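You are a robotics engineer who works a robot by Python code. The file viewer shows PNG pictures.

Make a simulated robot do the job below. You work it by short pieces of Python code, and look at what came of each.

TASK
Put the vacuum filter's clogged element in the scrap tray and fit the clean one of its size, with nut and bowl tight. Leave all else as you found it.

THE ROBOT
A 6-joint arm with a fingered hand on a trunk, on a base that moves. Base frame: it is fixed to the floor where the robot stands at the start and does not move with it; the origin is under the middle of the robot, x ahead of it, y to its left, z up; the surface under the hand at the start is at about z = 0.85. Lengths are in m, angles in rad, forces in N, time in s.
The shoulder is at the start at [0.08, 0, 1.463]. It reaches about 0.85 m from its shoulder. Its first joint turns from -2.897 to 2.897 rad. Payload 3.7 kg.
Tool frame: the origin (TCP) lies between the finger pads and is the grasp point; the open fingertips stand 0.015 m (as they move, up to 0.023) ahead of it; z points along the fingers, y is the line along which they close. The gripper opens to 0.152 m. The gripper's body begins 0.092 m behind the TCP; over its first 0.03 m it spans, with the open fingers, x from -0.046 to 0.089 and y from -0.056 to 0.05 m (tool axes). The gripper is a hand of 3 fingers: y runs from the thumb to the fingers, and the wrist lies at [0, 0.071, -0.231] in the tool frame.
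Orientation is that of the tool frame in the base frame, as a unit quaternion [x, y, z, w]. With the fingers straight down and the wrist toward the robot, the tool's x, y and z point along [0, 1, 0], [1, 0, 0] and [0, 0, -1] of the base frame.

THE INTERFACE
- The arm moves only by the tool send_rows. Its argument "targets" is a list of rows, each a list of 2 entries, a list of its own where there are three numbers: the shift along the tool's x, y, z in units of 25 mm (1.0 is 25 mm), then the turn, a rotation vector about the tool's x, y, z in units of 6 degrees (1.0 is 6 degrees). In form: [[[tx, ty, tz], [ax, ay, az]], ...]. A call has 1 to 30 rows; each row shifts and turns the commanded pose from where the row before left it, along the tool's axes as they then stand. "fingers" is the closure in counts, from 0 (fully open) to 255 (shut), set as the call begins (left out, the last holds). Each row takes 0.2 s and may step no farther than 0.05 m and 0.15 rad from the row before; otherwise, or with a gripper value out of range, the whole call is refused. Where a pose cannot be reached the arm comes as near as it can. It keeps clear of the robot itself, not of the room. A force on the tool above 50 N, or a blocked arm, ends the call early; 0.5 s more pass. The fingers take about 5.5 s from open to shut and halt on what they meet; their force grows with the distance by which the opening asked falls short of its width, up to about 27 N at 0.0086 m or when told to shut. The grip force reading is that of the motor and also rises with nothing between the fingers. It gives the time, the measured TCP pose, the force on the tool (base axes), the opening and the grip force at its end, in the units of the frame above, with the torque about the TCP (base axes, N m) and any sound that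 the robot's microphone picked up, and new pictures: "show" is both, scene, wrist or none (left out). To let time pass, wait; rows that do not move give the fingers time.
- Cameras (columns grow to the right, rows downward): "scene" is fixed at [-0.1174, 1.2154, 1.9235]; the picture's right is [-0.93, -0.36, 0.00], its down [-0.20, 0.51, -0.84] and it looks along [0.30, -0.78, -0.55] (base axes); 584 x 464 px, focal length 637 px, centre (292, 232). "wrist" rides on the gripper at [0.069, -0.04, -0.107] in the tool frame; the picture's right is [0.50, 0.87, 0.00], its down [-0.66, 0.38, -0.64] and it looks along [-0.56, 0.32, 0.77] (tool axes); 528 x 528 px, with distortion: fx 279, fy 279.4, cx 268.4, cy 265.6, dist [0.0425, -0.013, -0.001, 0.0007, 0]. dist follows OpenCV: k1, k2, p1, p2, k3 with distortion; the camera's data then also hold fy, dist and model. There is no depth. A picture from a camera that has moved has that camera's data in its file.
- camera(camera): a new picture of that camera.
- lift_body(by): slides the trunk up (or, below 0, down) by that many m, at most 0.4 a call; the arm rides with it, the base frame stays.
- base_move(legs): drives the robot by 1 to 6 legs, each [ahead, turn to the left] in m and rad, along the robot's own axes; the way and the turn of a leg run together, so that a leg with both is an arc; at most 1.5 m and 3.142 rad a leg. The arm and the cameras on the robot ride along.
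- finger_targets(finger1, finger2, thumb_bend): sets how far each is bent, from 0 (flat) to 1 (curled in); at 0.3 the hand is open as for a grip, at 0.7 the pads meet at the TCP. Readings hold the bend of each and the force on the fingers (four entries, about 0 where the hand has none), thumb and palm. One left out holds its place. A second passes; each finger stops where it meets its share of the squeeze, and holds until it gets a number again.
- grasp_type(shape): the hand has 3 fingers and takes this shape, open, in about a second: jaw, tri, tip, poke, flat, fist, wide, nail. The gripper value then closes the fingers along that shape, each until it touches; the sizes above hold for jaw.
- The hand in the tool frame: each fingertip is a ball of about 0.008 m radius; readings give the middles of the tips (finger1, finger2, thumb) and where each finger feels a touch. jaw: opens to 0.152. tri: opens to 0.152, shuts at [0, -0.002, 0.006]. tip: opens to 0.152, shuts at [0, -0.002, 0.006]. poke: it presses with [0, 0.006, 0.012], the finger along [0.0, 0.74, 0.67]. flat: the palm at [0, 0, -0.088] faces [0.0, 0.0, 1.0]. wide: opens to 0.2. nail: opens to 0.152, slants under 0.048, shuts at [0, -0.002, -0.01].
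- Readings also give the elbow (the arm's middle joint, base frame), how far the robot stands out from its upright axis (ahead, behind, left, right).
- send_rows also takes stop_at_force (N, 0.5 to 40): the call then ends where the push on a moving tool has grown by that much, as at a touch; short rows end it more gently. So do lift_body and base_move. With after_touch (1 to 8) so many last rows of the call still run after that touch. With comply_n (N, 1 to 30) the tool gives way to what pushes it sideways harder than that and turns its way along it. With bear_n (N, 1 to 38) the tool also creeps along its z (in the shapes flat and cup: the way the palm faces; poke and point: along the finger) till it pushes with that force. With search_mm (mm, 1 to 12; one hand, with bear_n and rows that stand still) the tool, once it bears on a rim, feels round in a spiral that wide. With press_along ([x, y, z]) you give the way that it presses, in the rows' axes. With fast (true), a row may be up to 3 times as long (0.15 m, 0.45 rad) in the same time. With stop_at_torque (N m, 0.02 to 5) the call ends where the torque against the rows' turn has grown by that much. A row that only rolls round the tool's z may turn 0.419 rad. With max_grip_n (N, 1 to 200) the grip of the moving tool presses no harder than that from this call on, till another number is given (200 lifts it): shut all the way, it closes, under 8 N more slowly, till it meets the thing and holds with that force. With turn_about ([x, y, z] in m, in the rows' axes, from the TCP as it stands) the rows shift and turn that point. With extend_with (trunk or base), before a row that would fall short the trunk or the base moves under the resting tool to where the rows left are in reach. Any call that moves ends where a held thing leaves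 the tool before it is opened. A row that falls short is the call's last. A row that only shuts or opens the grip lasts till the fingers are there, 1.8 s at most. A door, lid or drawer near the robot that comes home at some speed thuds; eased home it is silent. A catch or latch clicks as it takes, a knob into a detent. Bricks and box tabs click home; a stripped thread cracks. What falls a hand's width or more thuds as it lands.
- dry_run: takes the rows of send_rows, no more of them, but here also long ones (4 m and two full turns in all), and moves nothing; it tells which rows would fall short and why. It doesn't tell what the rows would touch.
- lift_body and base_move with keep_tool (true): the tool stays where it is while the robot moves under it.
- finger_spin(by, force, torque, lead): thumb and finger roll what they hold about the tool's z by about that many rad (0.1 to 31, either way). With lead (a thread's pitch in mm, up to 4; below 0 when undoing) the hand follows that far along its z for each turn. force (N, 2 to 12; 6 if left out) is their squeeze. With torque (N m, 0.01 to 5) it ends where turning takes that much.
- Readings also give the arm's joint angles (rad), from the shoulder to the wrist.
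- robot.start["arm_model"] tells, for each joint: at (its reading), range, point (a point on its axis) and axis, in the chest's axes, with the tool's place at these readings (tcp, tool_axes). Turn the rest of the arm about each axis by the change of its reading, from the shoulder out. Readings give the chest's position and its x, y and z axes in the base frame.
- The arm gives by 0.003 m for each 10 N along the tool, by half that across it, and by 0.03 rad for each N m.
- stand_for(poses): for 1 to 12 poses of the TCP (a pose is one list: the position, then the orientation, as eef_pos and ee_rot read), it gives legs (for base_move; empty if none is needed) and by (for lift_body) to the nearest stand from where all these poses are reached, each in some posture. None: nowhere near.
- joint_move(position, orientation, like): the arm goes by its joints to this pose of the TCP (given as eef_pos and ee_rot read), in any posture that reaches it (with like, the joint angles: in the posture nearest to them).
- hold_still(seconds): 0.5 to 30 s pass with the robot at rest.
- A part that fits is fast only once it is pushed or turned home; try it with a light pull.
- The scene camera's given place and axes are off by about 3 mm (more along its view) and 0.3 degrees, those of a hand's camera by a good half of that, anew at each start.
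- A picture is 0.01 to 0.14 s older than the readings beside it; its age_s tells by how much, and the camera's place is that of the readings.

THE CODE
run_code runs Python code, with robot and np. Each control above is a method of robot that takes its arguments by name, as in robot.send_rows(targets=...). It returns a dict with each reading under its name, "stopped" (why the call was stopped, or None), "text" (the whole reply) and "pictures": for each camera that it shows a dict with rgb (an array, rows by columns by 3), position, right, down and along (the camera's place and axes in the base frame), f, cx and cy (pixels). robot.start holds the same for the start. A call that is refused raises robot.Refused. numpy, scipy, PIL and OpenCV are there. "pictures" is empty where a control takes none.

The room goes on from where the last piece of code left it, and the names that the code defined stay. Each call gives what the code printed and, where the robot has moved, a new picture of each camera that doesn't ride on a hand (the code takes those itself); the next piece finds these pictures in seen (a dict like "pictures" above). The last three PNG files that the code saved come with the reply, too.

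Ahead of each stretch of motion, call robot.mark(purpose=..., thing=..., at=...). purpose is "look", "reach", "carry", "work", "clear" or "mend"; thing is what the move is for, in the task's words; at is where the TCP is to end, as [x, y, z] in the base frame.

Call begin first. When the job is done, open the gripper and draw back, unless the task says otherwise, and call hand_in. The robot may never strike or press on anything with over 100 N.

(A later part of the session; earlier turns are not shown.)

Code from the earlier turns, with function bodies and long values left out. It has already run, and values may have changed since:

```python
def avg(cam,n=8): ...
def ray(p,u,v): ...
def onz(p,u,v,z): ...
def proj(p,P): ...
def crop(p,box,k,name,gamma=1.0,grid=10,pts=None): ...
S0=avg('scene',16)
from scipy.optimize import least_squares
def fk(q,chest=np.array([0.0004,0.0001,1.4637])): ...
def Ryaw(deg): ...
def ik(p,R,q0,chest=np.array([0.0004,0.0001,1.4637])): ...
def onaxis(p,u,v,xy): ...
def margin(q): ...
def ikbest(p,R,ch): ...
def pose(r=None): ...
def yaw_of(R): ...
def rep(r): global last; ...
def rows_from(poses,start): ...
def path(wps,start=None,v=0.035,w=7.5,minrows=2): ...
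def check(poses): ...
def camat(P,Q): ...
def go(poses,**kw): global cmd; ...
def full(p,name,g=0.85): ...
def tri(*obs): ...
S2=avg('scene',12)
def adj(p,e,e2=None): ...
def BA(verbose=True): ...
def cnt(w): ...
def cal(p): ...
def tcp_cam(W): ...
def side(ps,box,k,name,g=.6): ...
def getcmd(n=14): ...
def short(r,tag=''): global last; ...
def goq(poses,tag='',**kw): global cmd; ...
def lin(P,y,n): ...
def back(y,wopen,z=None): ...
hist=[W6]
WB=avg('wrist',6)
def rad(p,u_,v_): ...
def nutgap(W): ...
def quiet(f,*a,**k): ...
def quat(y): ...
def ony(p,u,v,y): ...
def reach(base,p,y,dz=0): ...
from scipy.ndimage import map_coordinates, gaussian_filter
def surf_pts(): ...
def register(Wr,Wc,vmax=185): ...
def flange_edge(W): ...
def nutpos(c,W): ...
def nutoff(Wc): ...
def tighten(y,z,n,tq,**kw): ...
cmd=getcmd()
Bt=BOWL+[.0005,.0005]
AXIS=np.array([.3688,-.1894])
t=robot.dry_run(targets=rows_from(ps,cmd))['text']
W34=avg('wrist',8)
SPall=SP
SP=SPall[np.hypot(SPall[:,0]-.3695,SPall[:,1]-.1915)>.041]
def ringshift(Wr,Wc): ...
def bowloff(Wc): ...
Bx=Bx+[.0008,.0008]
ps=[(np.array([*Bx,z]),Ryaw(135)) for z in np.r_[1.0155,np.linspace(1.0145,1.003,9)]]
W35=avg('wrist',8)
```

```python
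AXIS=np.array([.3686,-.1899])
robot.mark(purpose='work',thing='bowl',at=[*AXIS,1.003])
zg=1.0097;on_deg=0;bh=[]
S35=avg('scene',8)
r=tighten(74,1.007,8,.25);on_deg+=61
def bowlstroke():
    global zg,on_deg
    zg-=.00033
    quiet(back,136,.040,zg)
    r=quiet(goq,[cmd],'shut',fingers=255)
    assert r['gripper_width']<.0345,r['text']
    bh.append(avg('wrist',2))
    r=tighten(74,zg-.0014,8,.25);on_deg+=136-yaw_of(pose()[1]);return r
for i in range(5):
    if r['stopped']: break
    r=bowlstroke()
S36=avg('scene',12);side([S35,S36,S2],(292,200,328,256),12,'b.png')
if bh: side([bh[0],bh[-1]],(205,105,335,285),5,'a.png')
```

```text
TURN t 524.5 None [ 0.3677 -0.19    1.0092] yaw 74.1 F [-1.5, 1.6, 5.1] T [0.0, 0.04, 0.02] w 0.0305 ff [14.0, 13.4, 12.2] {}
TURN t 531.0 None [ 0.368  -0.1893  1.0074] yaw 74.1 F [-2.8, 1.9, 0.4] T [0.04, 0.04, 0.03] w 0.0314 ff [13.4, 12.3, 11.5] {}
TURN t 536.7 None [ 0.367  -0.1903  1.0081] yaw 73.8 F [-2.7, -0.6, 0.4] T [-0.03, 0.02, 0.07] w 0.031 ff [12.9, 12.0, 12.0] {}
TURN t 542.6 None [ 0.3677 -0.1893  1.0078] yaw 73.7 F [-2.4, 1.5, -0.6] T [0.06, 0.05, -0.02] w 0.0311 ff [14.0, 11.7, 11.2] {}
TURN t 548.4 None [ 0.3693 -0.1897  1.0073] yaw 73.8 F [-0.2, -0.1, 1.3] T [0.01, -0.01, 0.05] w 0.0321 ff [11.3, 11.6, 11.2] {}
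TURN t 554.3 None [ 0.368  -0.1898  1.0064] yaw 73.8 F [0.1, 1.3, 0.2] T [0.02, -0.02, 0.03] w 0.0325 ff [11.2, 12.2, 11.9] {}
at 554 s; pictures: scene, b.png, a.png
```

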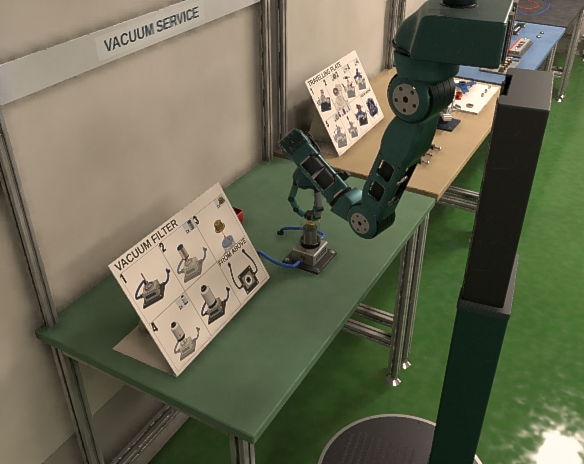

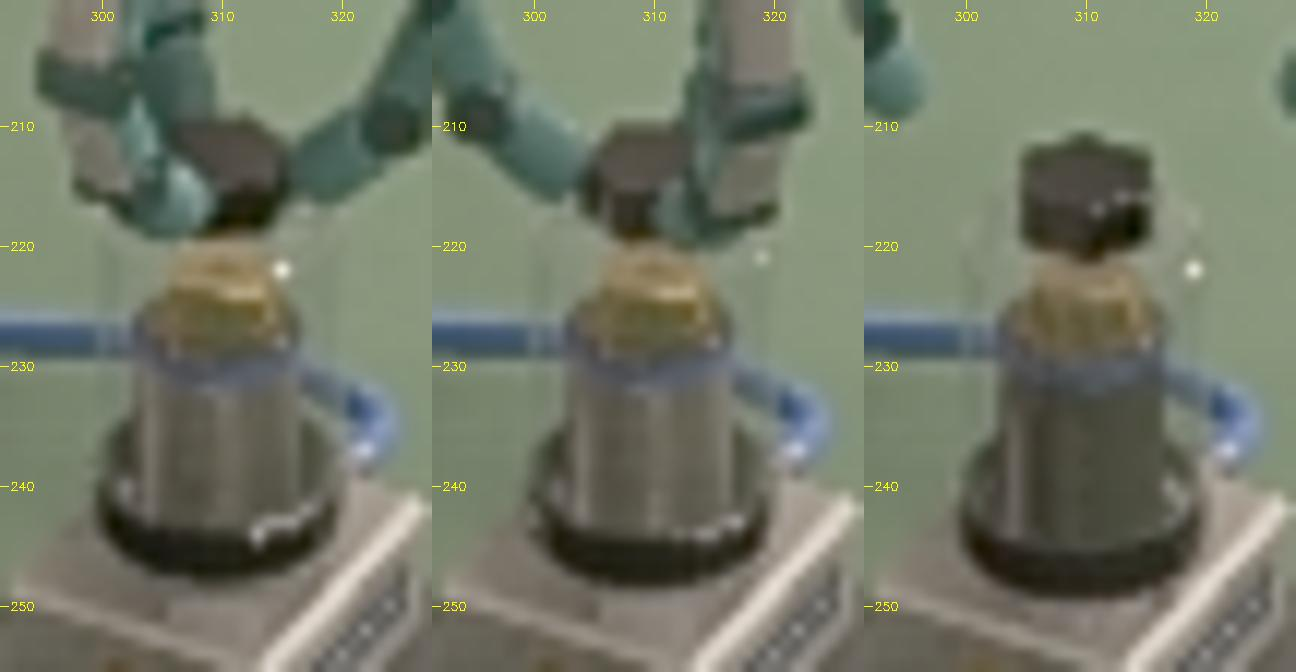

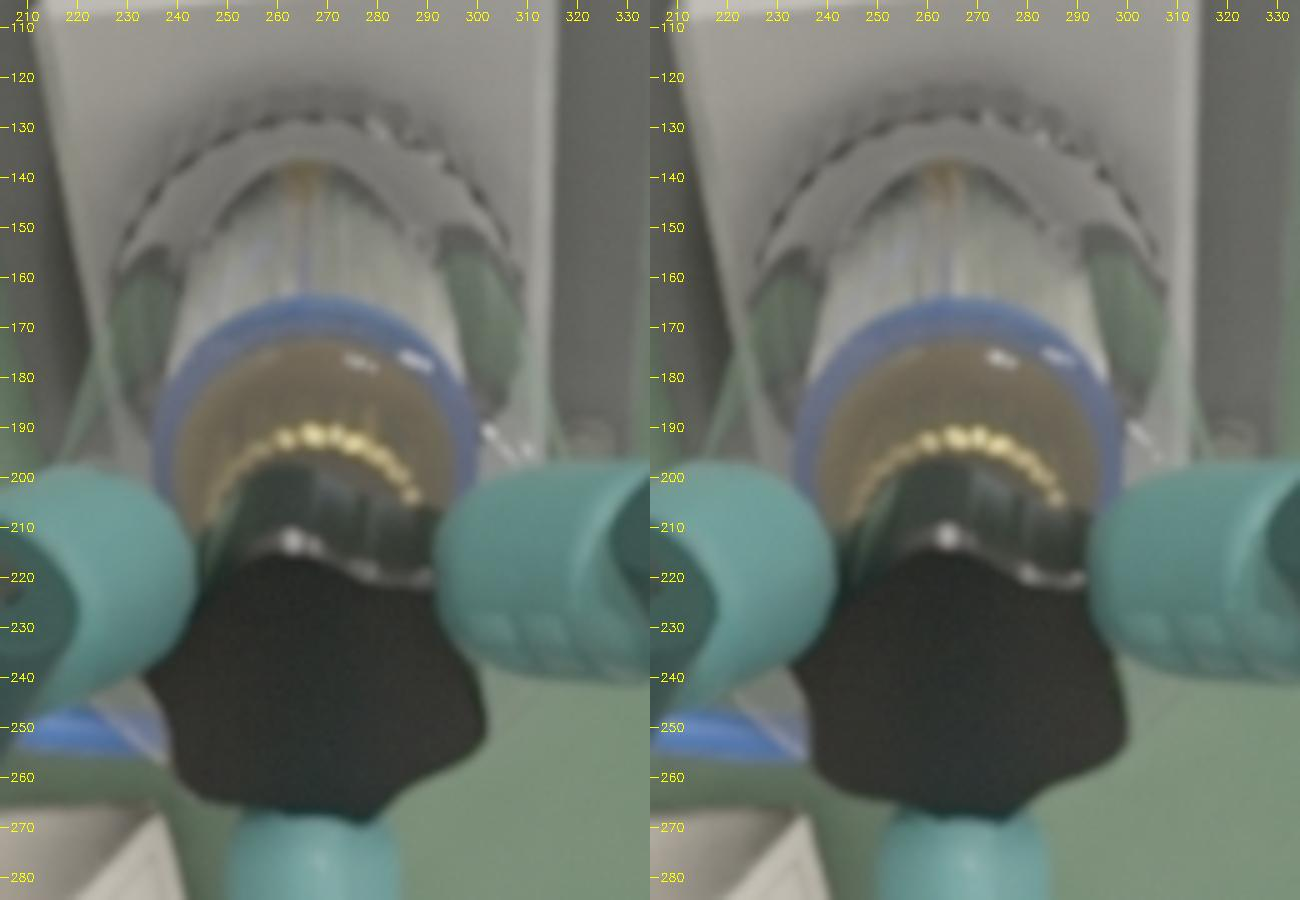

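```python
for i in range(14):
    if r['stopped'] or abs(r['ft_torque'][2])>.16: break
    r=bowlstroke()
print(on_deg,zg,r['text'])
S37=avg('scene',12);side([S36,S37,S2],(292,200,328,256),12,'b.png')
```

```text
TURN t 560.2 None [ 0.3677 -0.19    1.0075] yaw 73.7 F [0.7, -0.8, 2.4] T [0.05, -0.04, 0.07] w 0.0319 ff [12.1, 12.6, 11.5] {}
TURN t 566.3 None [ 0.3667 -0.1909  1.0062] yaw 73.8 F [0.0, -2.3, -0.8] T [0.0, 0.03, 0.03] w 0.0317 ff [7.9, 8.4, 8.6] {}
TURN t 572.4 None [ 0.3676 -0.1913  1.0063] yaw 73.6 F [2.0, 0.5, 2.3] T [0.0, 0.03, 0.06] w 0.0322 ff [12.4, 12.7, 11.3] {}
TURN t 578.4 None [ 0.3688 -0.1896  1.0065] yaw 74.1 F [2.5, 0.7, 0.8] T [0.01, 0.0, 0.03] w 0.0331 ff [8.4, 9.1, 7.3] {}
TURN t 583.9 None [ 0.3688 -0.1901  1.006 ] yaw 74.0 F [0.9, 0.7, 3.3] T [0.02, -0.03, 0.0] w 0.0305 ff [12.9, 13.0, 12.1] {}
TURN t 590.1 None [ 0.3676 -0.1898  1.0056] yaw 73.8 F [0.1, 0.3, 0.4] T [0.01, -0.04, 0.04] w 0.0304 ff [7.7, 9.6, 9.3] {}
TURN t 596.1 None [ 0.3672 -0.1882  1.0052] yaw 74.3 F [-0.3, 0.9, 0.6] T [-0.02, 0.0, 0.03] w 0.03 ff [8.5, 9.4, 9.9] {}
TURN t 602.0 None [ 0.3682 -0.19    1.005 ] yaw 74.1 F [-0.1, 0.1, 0.5] T [0.0, 0.03, 0.02] w 0.0306 ff [10.5, 9.2, 10.0] {}
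TURN t 607.6 None [ 0.3681 -0.19    1.0042] yaw 74.1 F [-2.5, 0.2, 0.7] T [0.0, 0.02, 0.07] w 0.0315 ff [12.7, 11.3, 11.9] {}
TURN t 613.9 None [ 0.3684 -0.1901  1.0048] yaw 74.0 F [0.3, 0.7, 2.3] T [-0.02, 0.03, -0.01] w 0.0305 ff [12.9, 12.5, 12.5] {}
TURN t 619.9 None [ 0.368  -0.1901  1.0029] yaw 74.0 F [-1.3, -0.3, 0.3] T [0.01, 0.0, 0.03] w 0.0318 ff [13.0, 12.8, 10.7] {}
TURN t 625.9 stopped in row 7: the torque grew by the amount asked; the commanded pose is now the measured one [ 0.3667 -0.1897  1.0034] yaw 89.3 F [-1.1, 0.5, -0.3] T [0.0, 0.04, -0.02] w 0.032 ff [13.0, 12.1, 11.5] {}
cmd 14 [ 0.3684 -0.19    1.0033] [ 0.0032 -0.0011 -1.    ] 89.16 rms 0.00026 tips [[0.0189, 0.0109, 0.006], [-0.02, 0.012, 0.005], [0.0, -0.022, 0.005]]
1101.0177006805095 1.004090000000001 time: 625.9
eef_pos: [0.3667, -0.1897, 1.0034]
ee_rot: [0.006, 1.0, -0.002, 0.001]
contact_force: [-1.1, 0.5, -0.3]
ft_torque: [0.0, 0.04, -0.02]
gripper_width: 0.032
grasp_force: 13.8
shape: tip
bend: [0.63, 0.63, 0.62]
finger forces: [13.0, 12.1, 0.1, 0.0, 11.5, 0.0]
fingertips: [[0.0188, 0.0113, 0.0064], [-0.0201, 0.0115, 0.0042], [0.0, -0.0223, 0.0054]]
touch: [[0.0151, 0.0078, 0.0063], [-0.0151, 0.0103, 0.0053], [-0.0017, -0.0167, 0.0043]]
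joint angles: [0.393, 0.119, 0.0, 1.998, -0.654, -1.765, -2.197]
elbow: [0.146, -0.0262, 1.1297]
joints allow a turn about the tool's z of: [0.349, -0.873]
trunk travel left (down, up): [-0.823, 0.017]
robot x, y, heading: [-0.0088, 0.0024, 0.002]
stands out: [0.435, 0.268, 0.304, 0.304]
chest position: [-0.0056, 0.0009, 1.4619]
chest axes: [[1.0, 0.0038, 0.0], [-0.0038, 1.0, 0.0], [0.0, 0.0, 1.0]]
stopped in row 7: the torque grew by the amount asked; the commanded pose is now the measured one
at 626 s; pictures: scene, b.png
```

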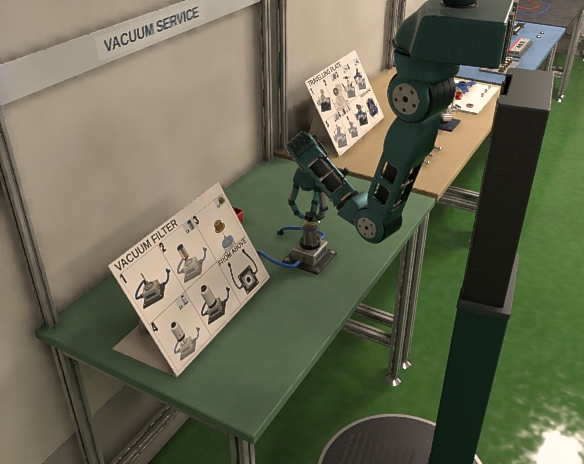

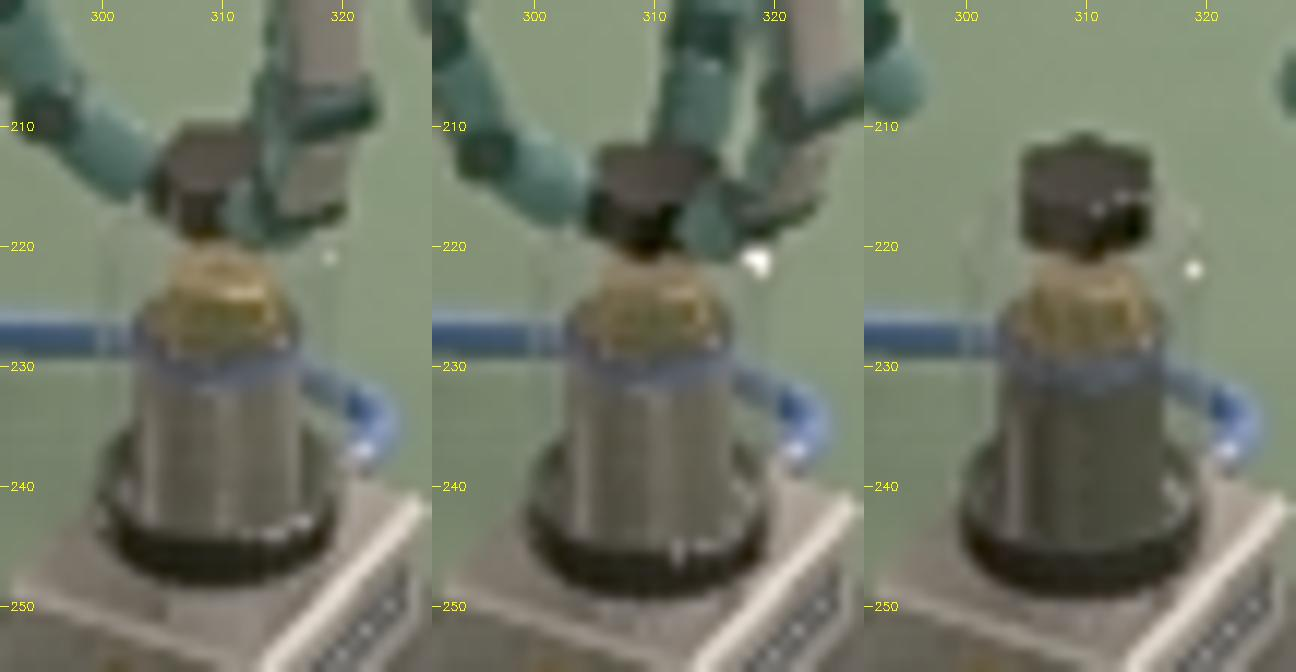

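```python
B0=avg('wrist',4)
r=goq([cmd]*2+lin([*AXIS,1.003],73,7),'snug',fingers=255,max_grip_n=25,stop_at_torque=.42);print(r['text'])
B1=avg('wrist',4);side([B0,B1],(205,105,335,285),5,'a.png')
```

```text
snug t 628.9 stopped in row 9: the torque grew by the amount asked; the commanded pose is now the measured one [ 0.3676 -0.1893  1.0022] yaw 78.1 F [-1.0, 2.2, -0.3] T [0.03, 0.01, 0.36] w 0.032 ff [22.3, 21.3, 20.6] {}
cmd 14 [ 0.3683 -0.1903  1.003 ] [-0.0027  0.0037 -1.    ] 77.54 rms 0.00029 tips [[0.019, 0.011, 0.0059], [-0.019, 0.0109, 0.0049], [-0.0001, -0.022, 0.005]]
time: 628.9
eef_pos: [0.3676, -0.1893, 1.0022]
ee_rot: [0.104, 0.995, 0.002, -0.002]
contact_force: [-1.0, 2.2, -0.3]
ft_torque: [0.03, 0.01, 0.36]
gripper_width: 0.032
grasp_force: 24.4
shape: tip
bend: [0.63, 0.63, 0.62]
finger forces: [22.3, 21.3, 0.0, 0.0, 20.6, 0.1]
fingertips: [[0.0188, 0.0113, 0.0064], [-0.0185, 0.0101, 0.0051], [0.0, -0.0223, 0.0054]]
touch: [[0.0154, 0.0079, 0.0061], [-0.0148, 0.0093, 0.0051], [0.0007, -0.0165, 0.0051]]
joint angles: [0.386, 0.161, 0.0, 1.941, -0.723, -1.871, -2.051]
elbow: [0.1567, -0.0311, 1.1282]
joints allow a turn about the tool's z of: [0.175, -1.047]
trunk travel left (down, up): [-0.823, 0.017]
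robot x, y, heading: [-0.0088, 0.0024, 0.002]
stands out: [0.443, 0.268, 0.304, 0.304]
chest position: [-0.0063, 0.0023, 1.4618]
chest axes: [[1.0, 0.004, 0.0002], [-0.004, 1.0, -0.0007], [-0.0002, 0.0007, 1.0]]
stopped in row 9: the torque grew by the amount asked; the commanded pose is now the measured one
at 629 s; pictures: scene, a.png
```

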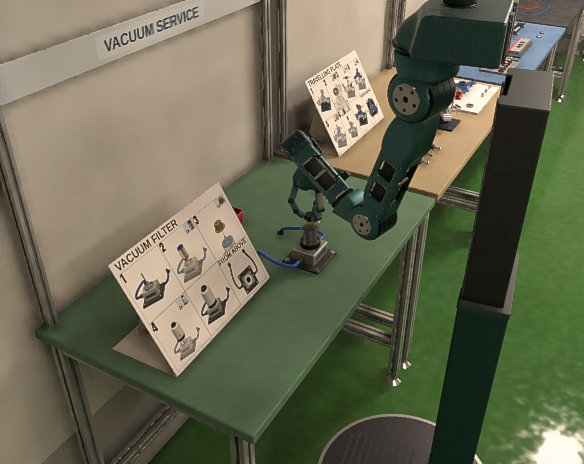

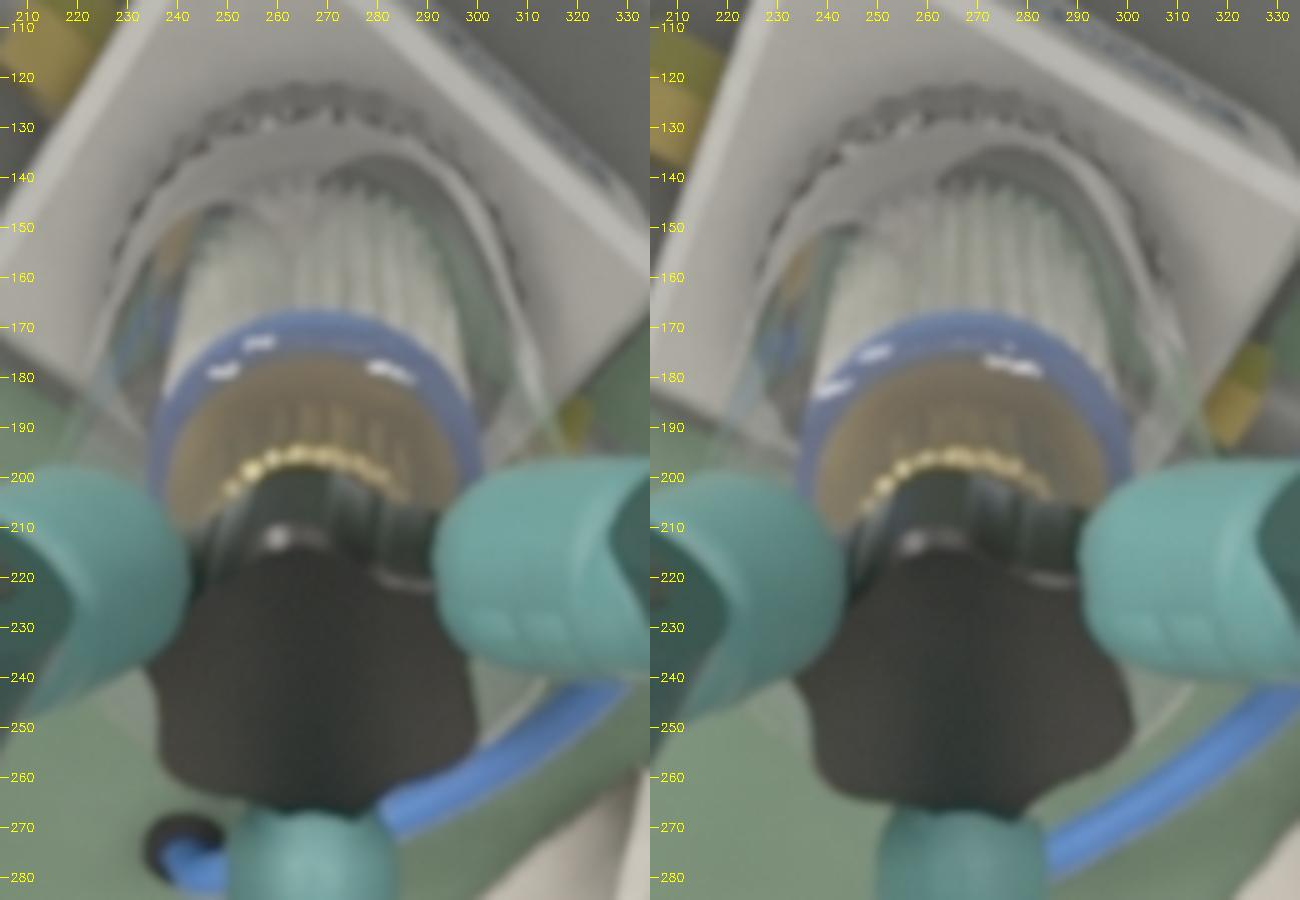

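```python
robot.mark(purpose='clear',thing='bowl',at=[.27,-.33,1.07])
goq([cmd],'open',fingers=cnt(.05))
ps=path([[*AXIS,1.028,86],[.33,-.245,1.058,88],[.27,-.33,1.07,84]],cmd,v=.02)
t=robot.dry_run(targets=rows_from(ps,cmd))['text'];print(t,len(ps))
if t.startswith('every'):
    r=go(ps,fingers=0)
    W40=avg('wrist',6); full(W40,'a.png',.8)
    S40=avg('scene',12);side([S0,S40],(225,160,345,285),6,'b.png',.7)
```

```text
open t 630.3 None [ 0.3674 -0.1906  1.0037] yaw 77.4 F [-0.68, 0.82, 0.28] T [-0.01, 0.01, 0.03] w 0.0504 ff [0.0, 0.0, 0.0] {}
every row is in reach
fingertips at the last pose, as now bent (base frame): [[0.243, -0.31, 1.064], [0.299, -0.317, 1.064], [0.267, -0.363, 1.064]] 12
t 633.2 stop: None p [ 0.2694 -0.3313  1.0696] yaw 84.2 z [ 0.004 -0.002 -1.   ] F [0.2, -1.3, 0.4] T [0.04, 0.01, 0.02] w 0.1513 gf 0.1
  ff [0.0, 0.1, 0.0, 0.0, 0.0, 0.1] tips [[0.0717, 0.0423, 0.0064], [-0.0731, 0.0423, 0.0061], [0.0002, -0.0834, 0.0062]] q [0.918, 0.255, 0.0, 2.094, -0.469, -1.777, -2.613] chest [-0.0053, 0.002, 1.4623]
   {"joints allow a turn about the tool's z of": [0.524, -0.349]}
at 633 s; pictures: scene, a.png, b.png
```

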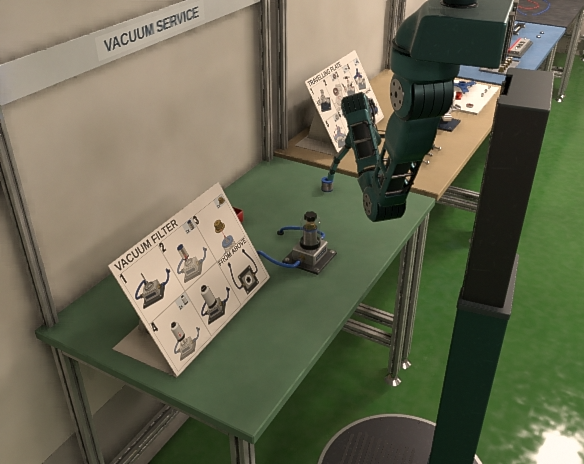

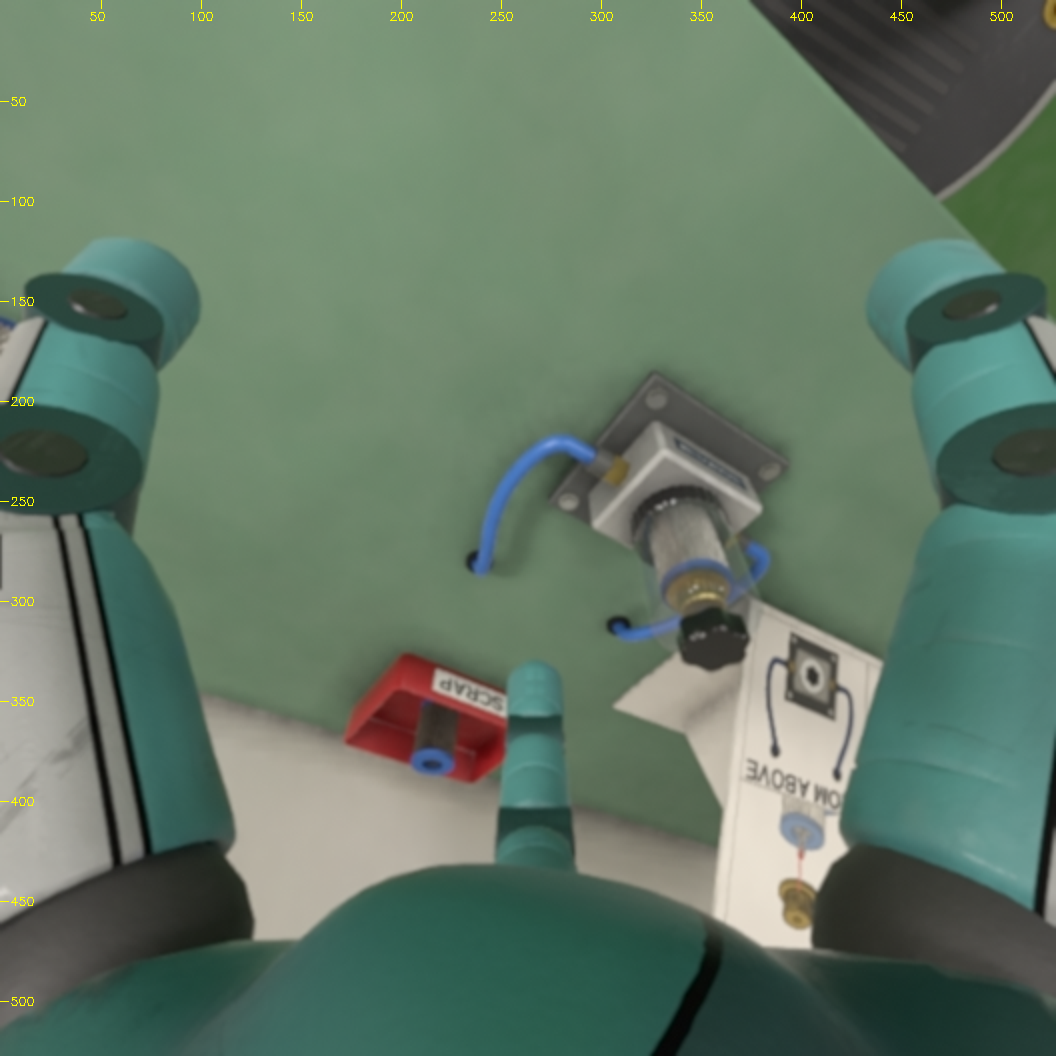

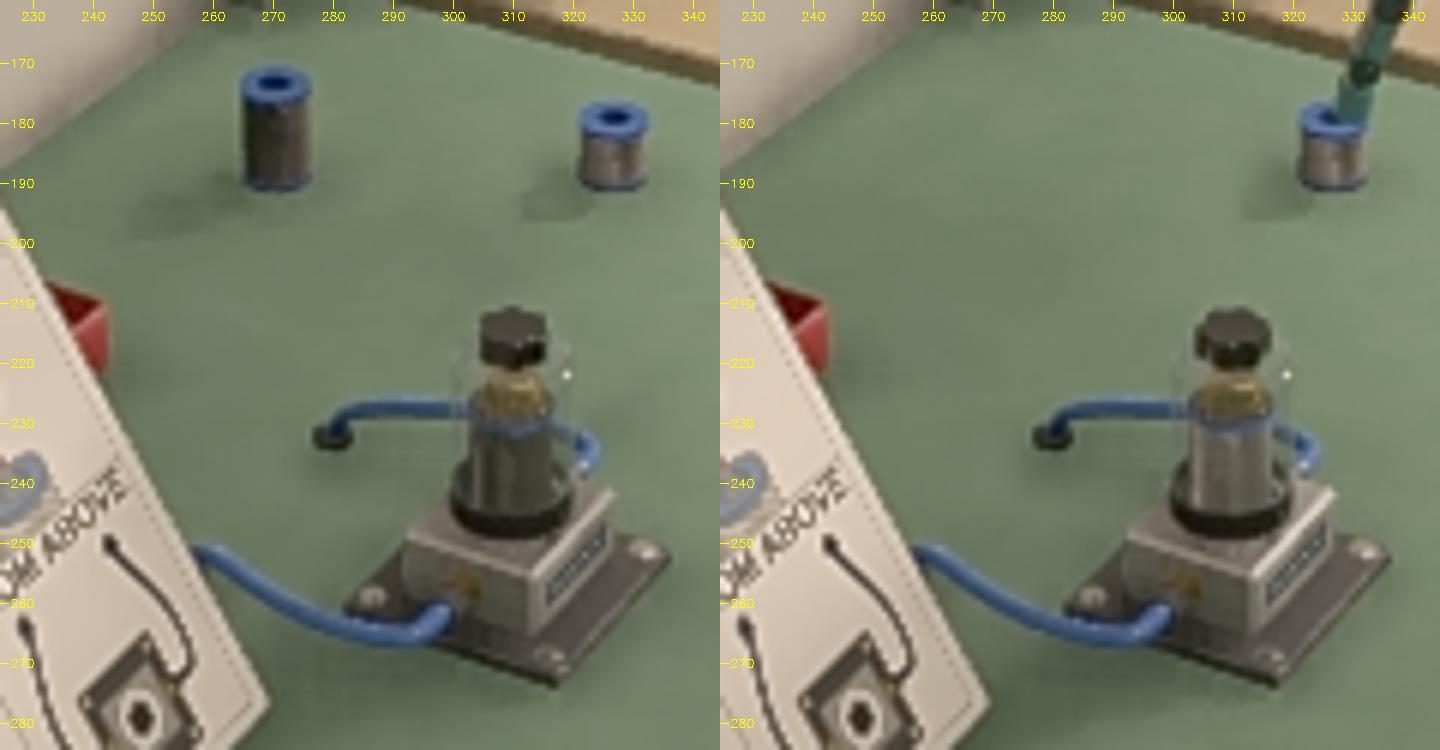

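Request:
hand_in()

```text
Handed in.
```

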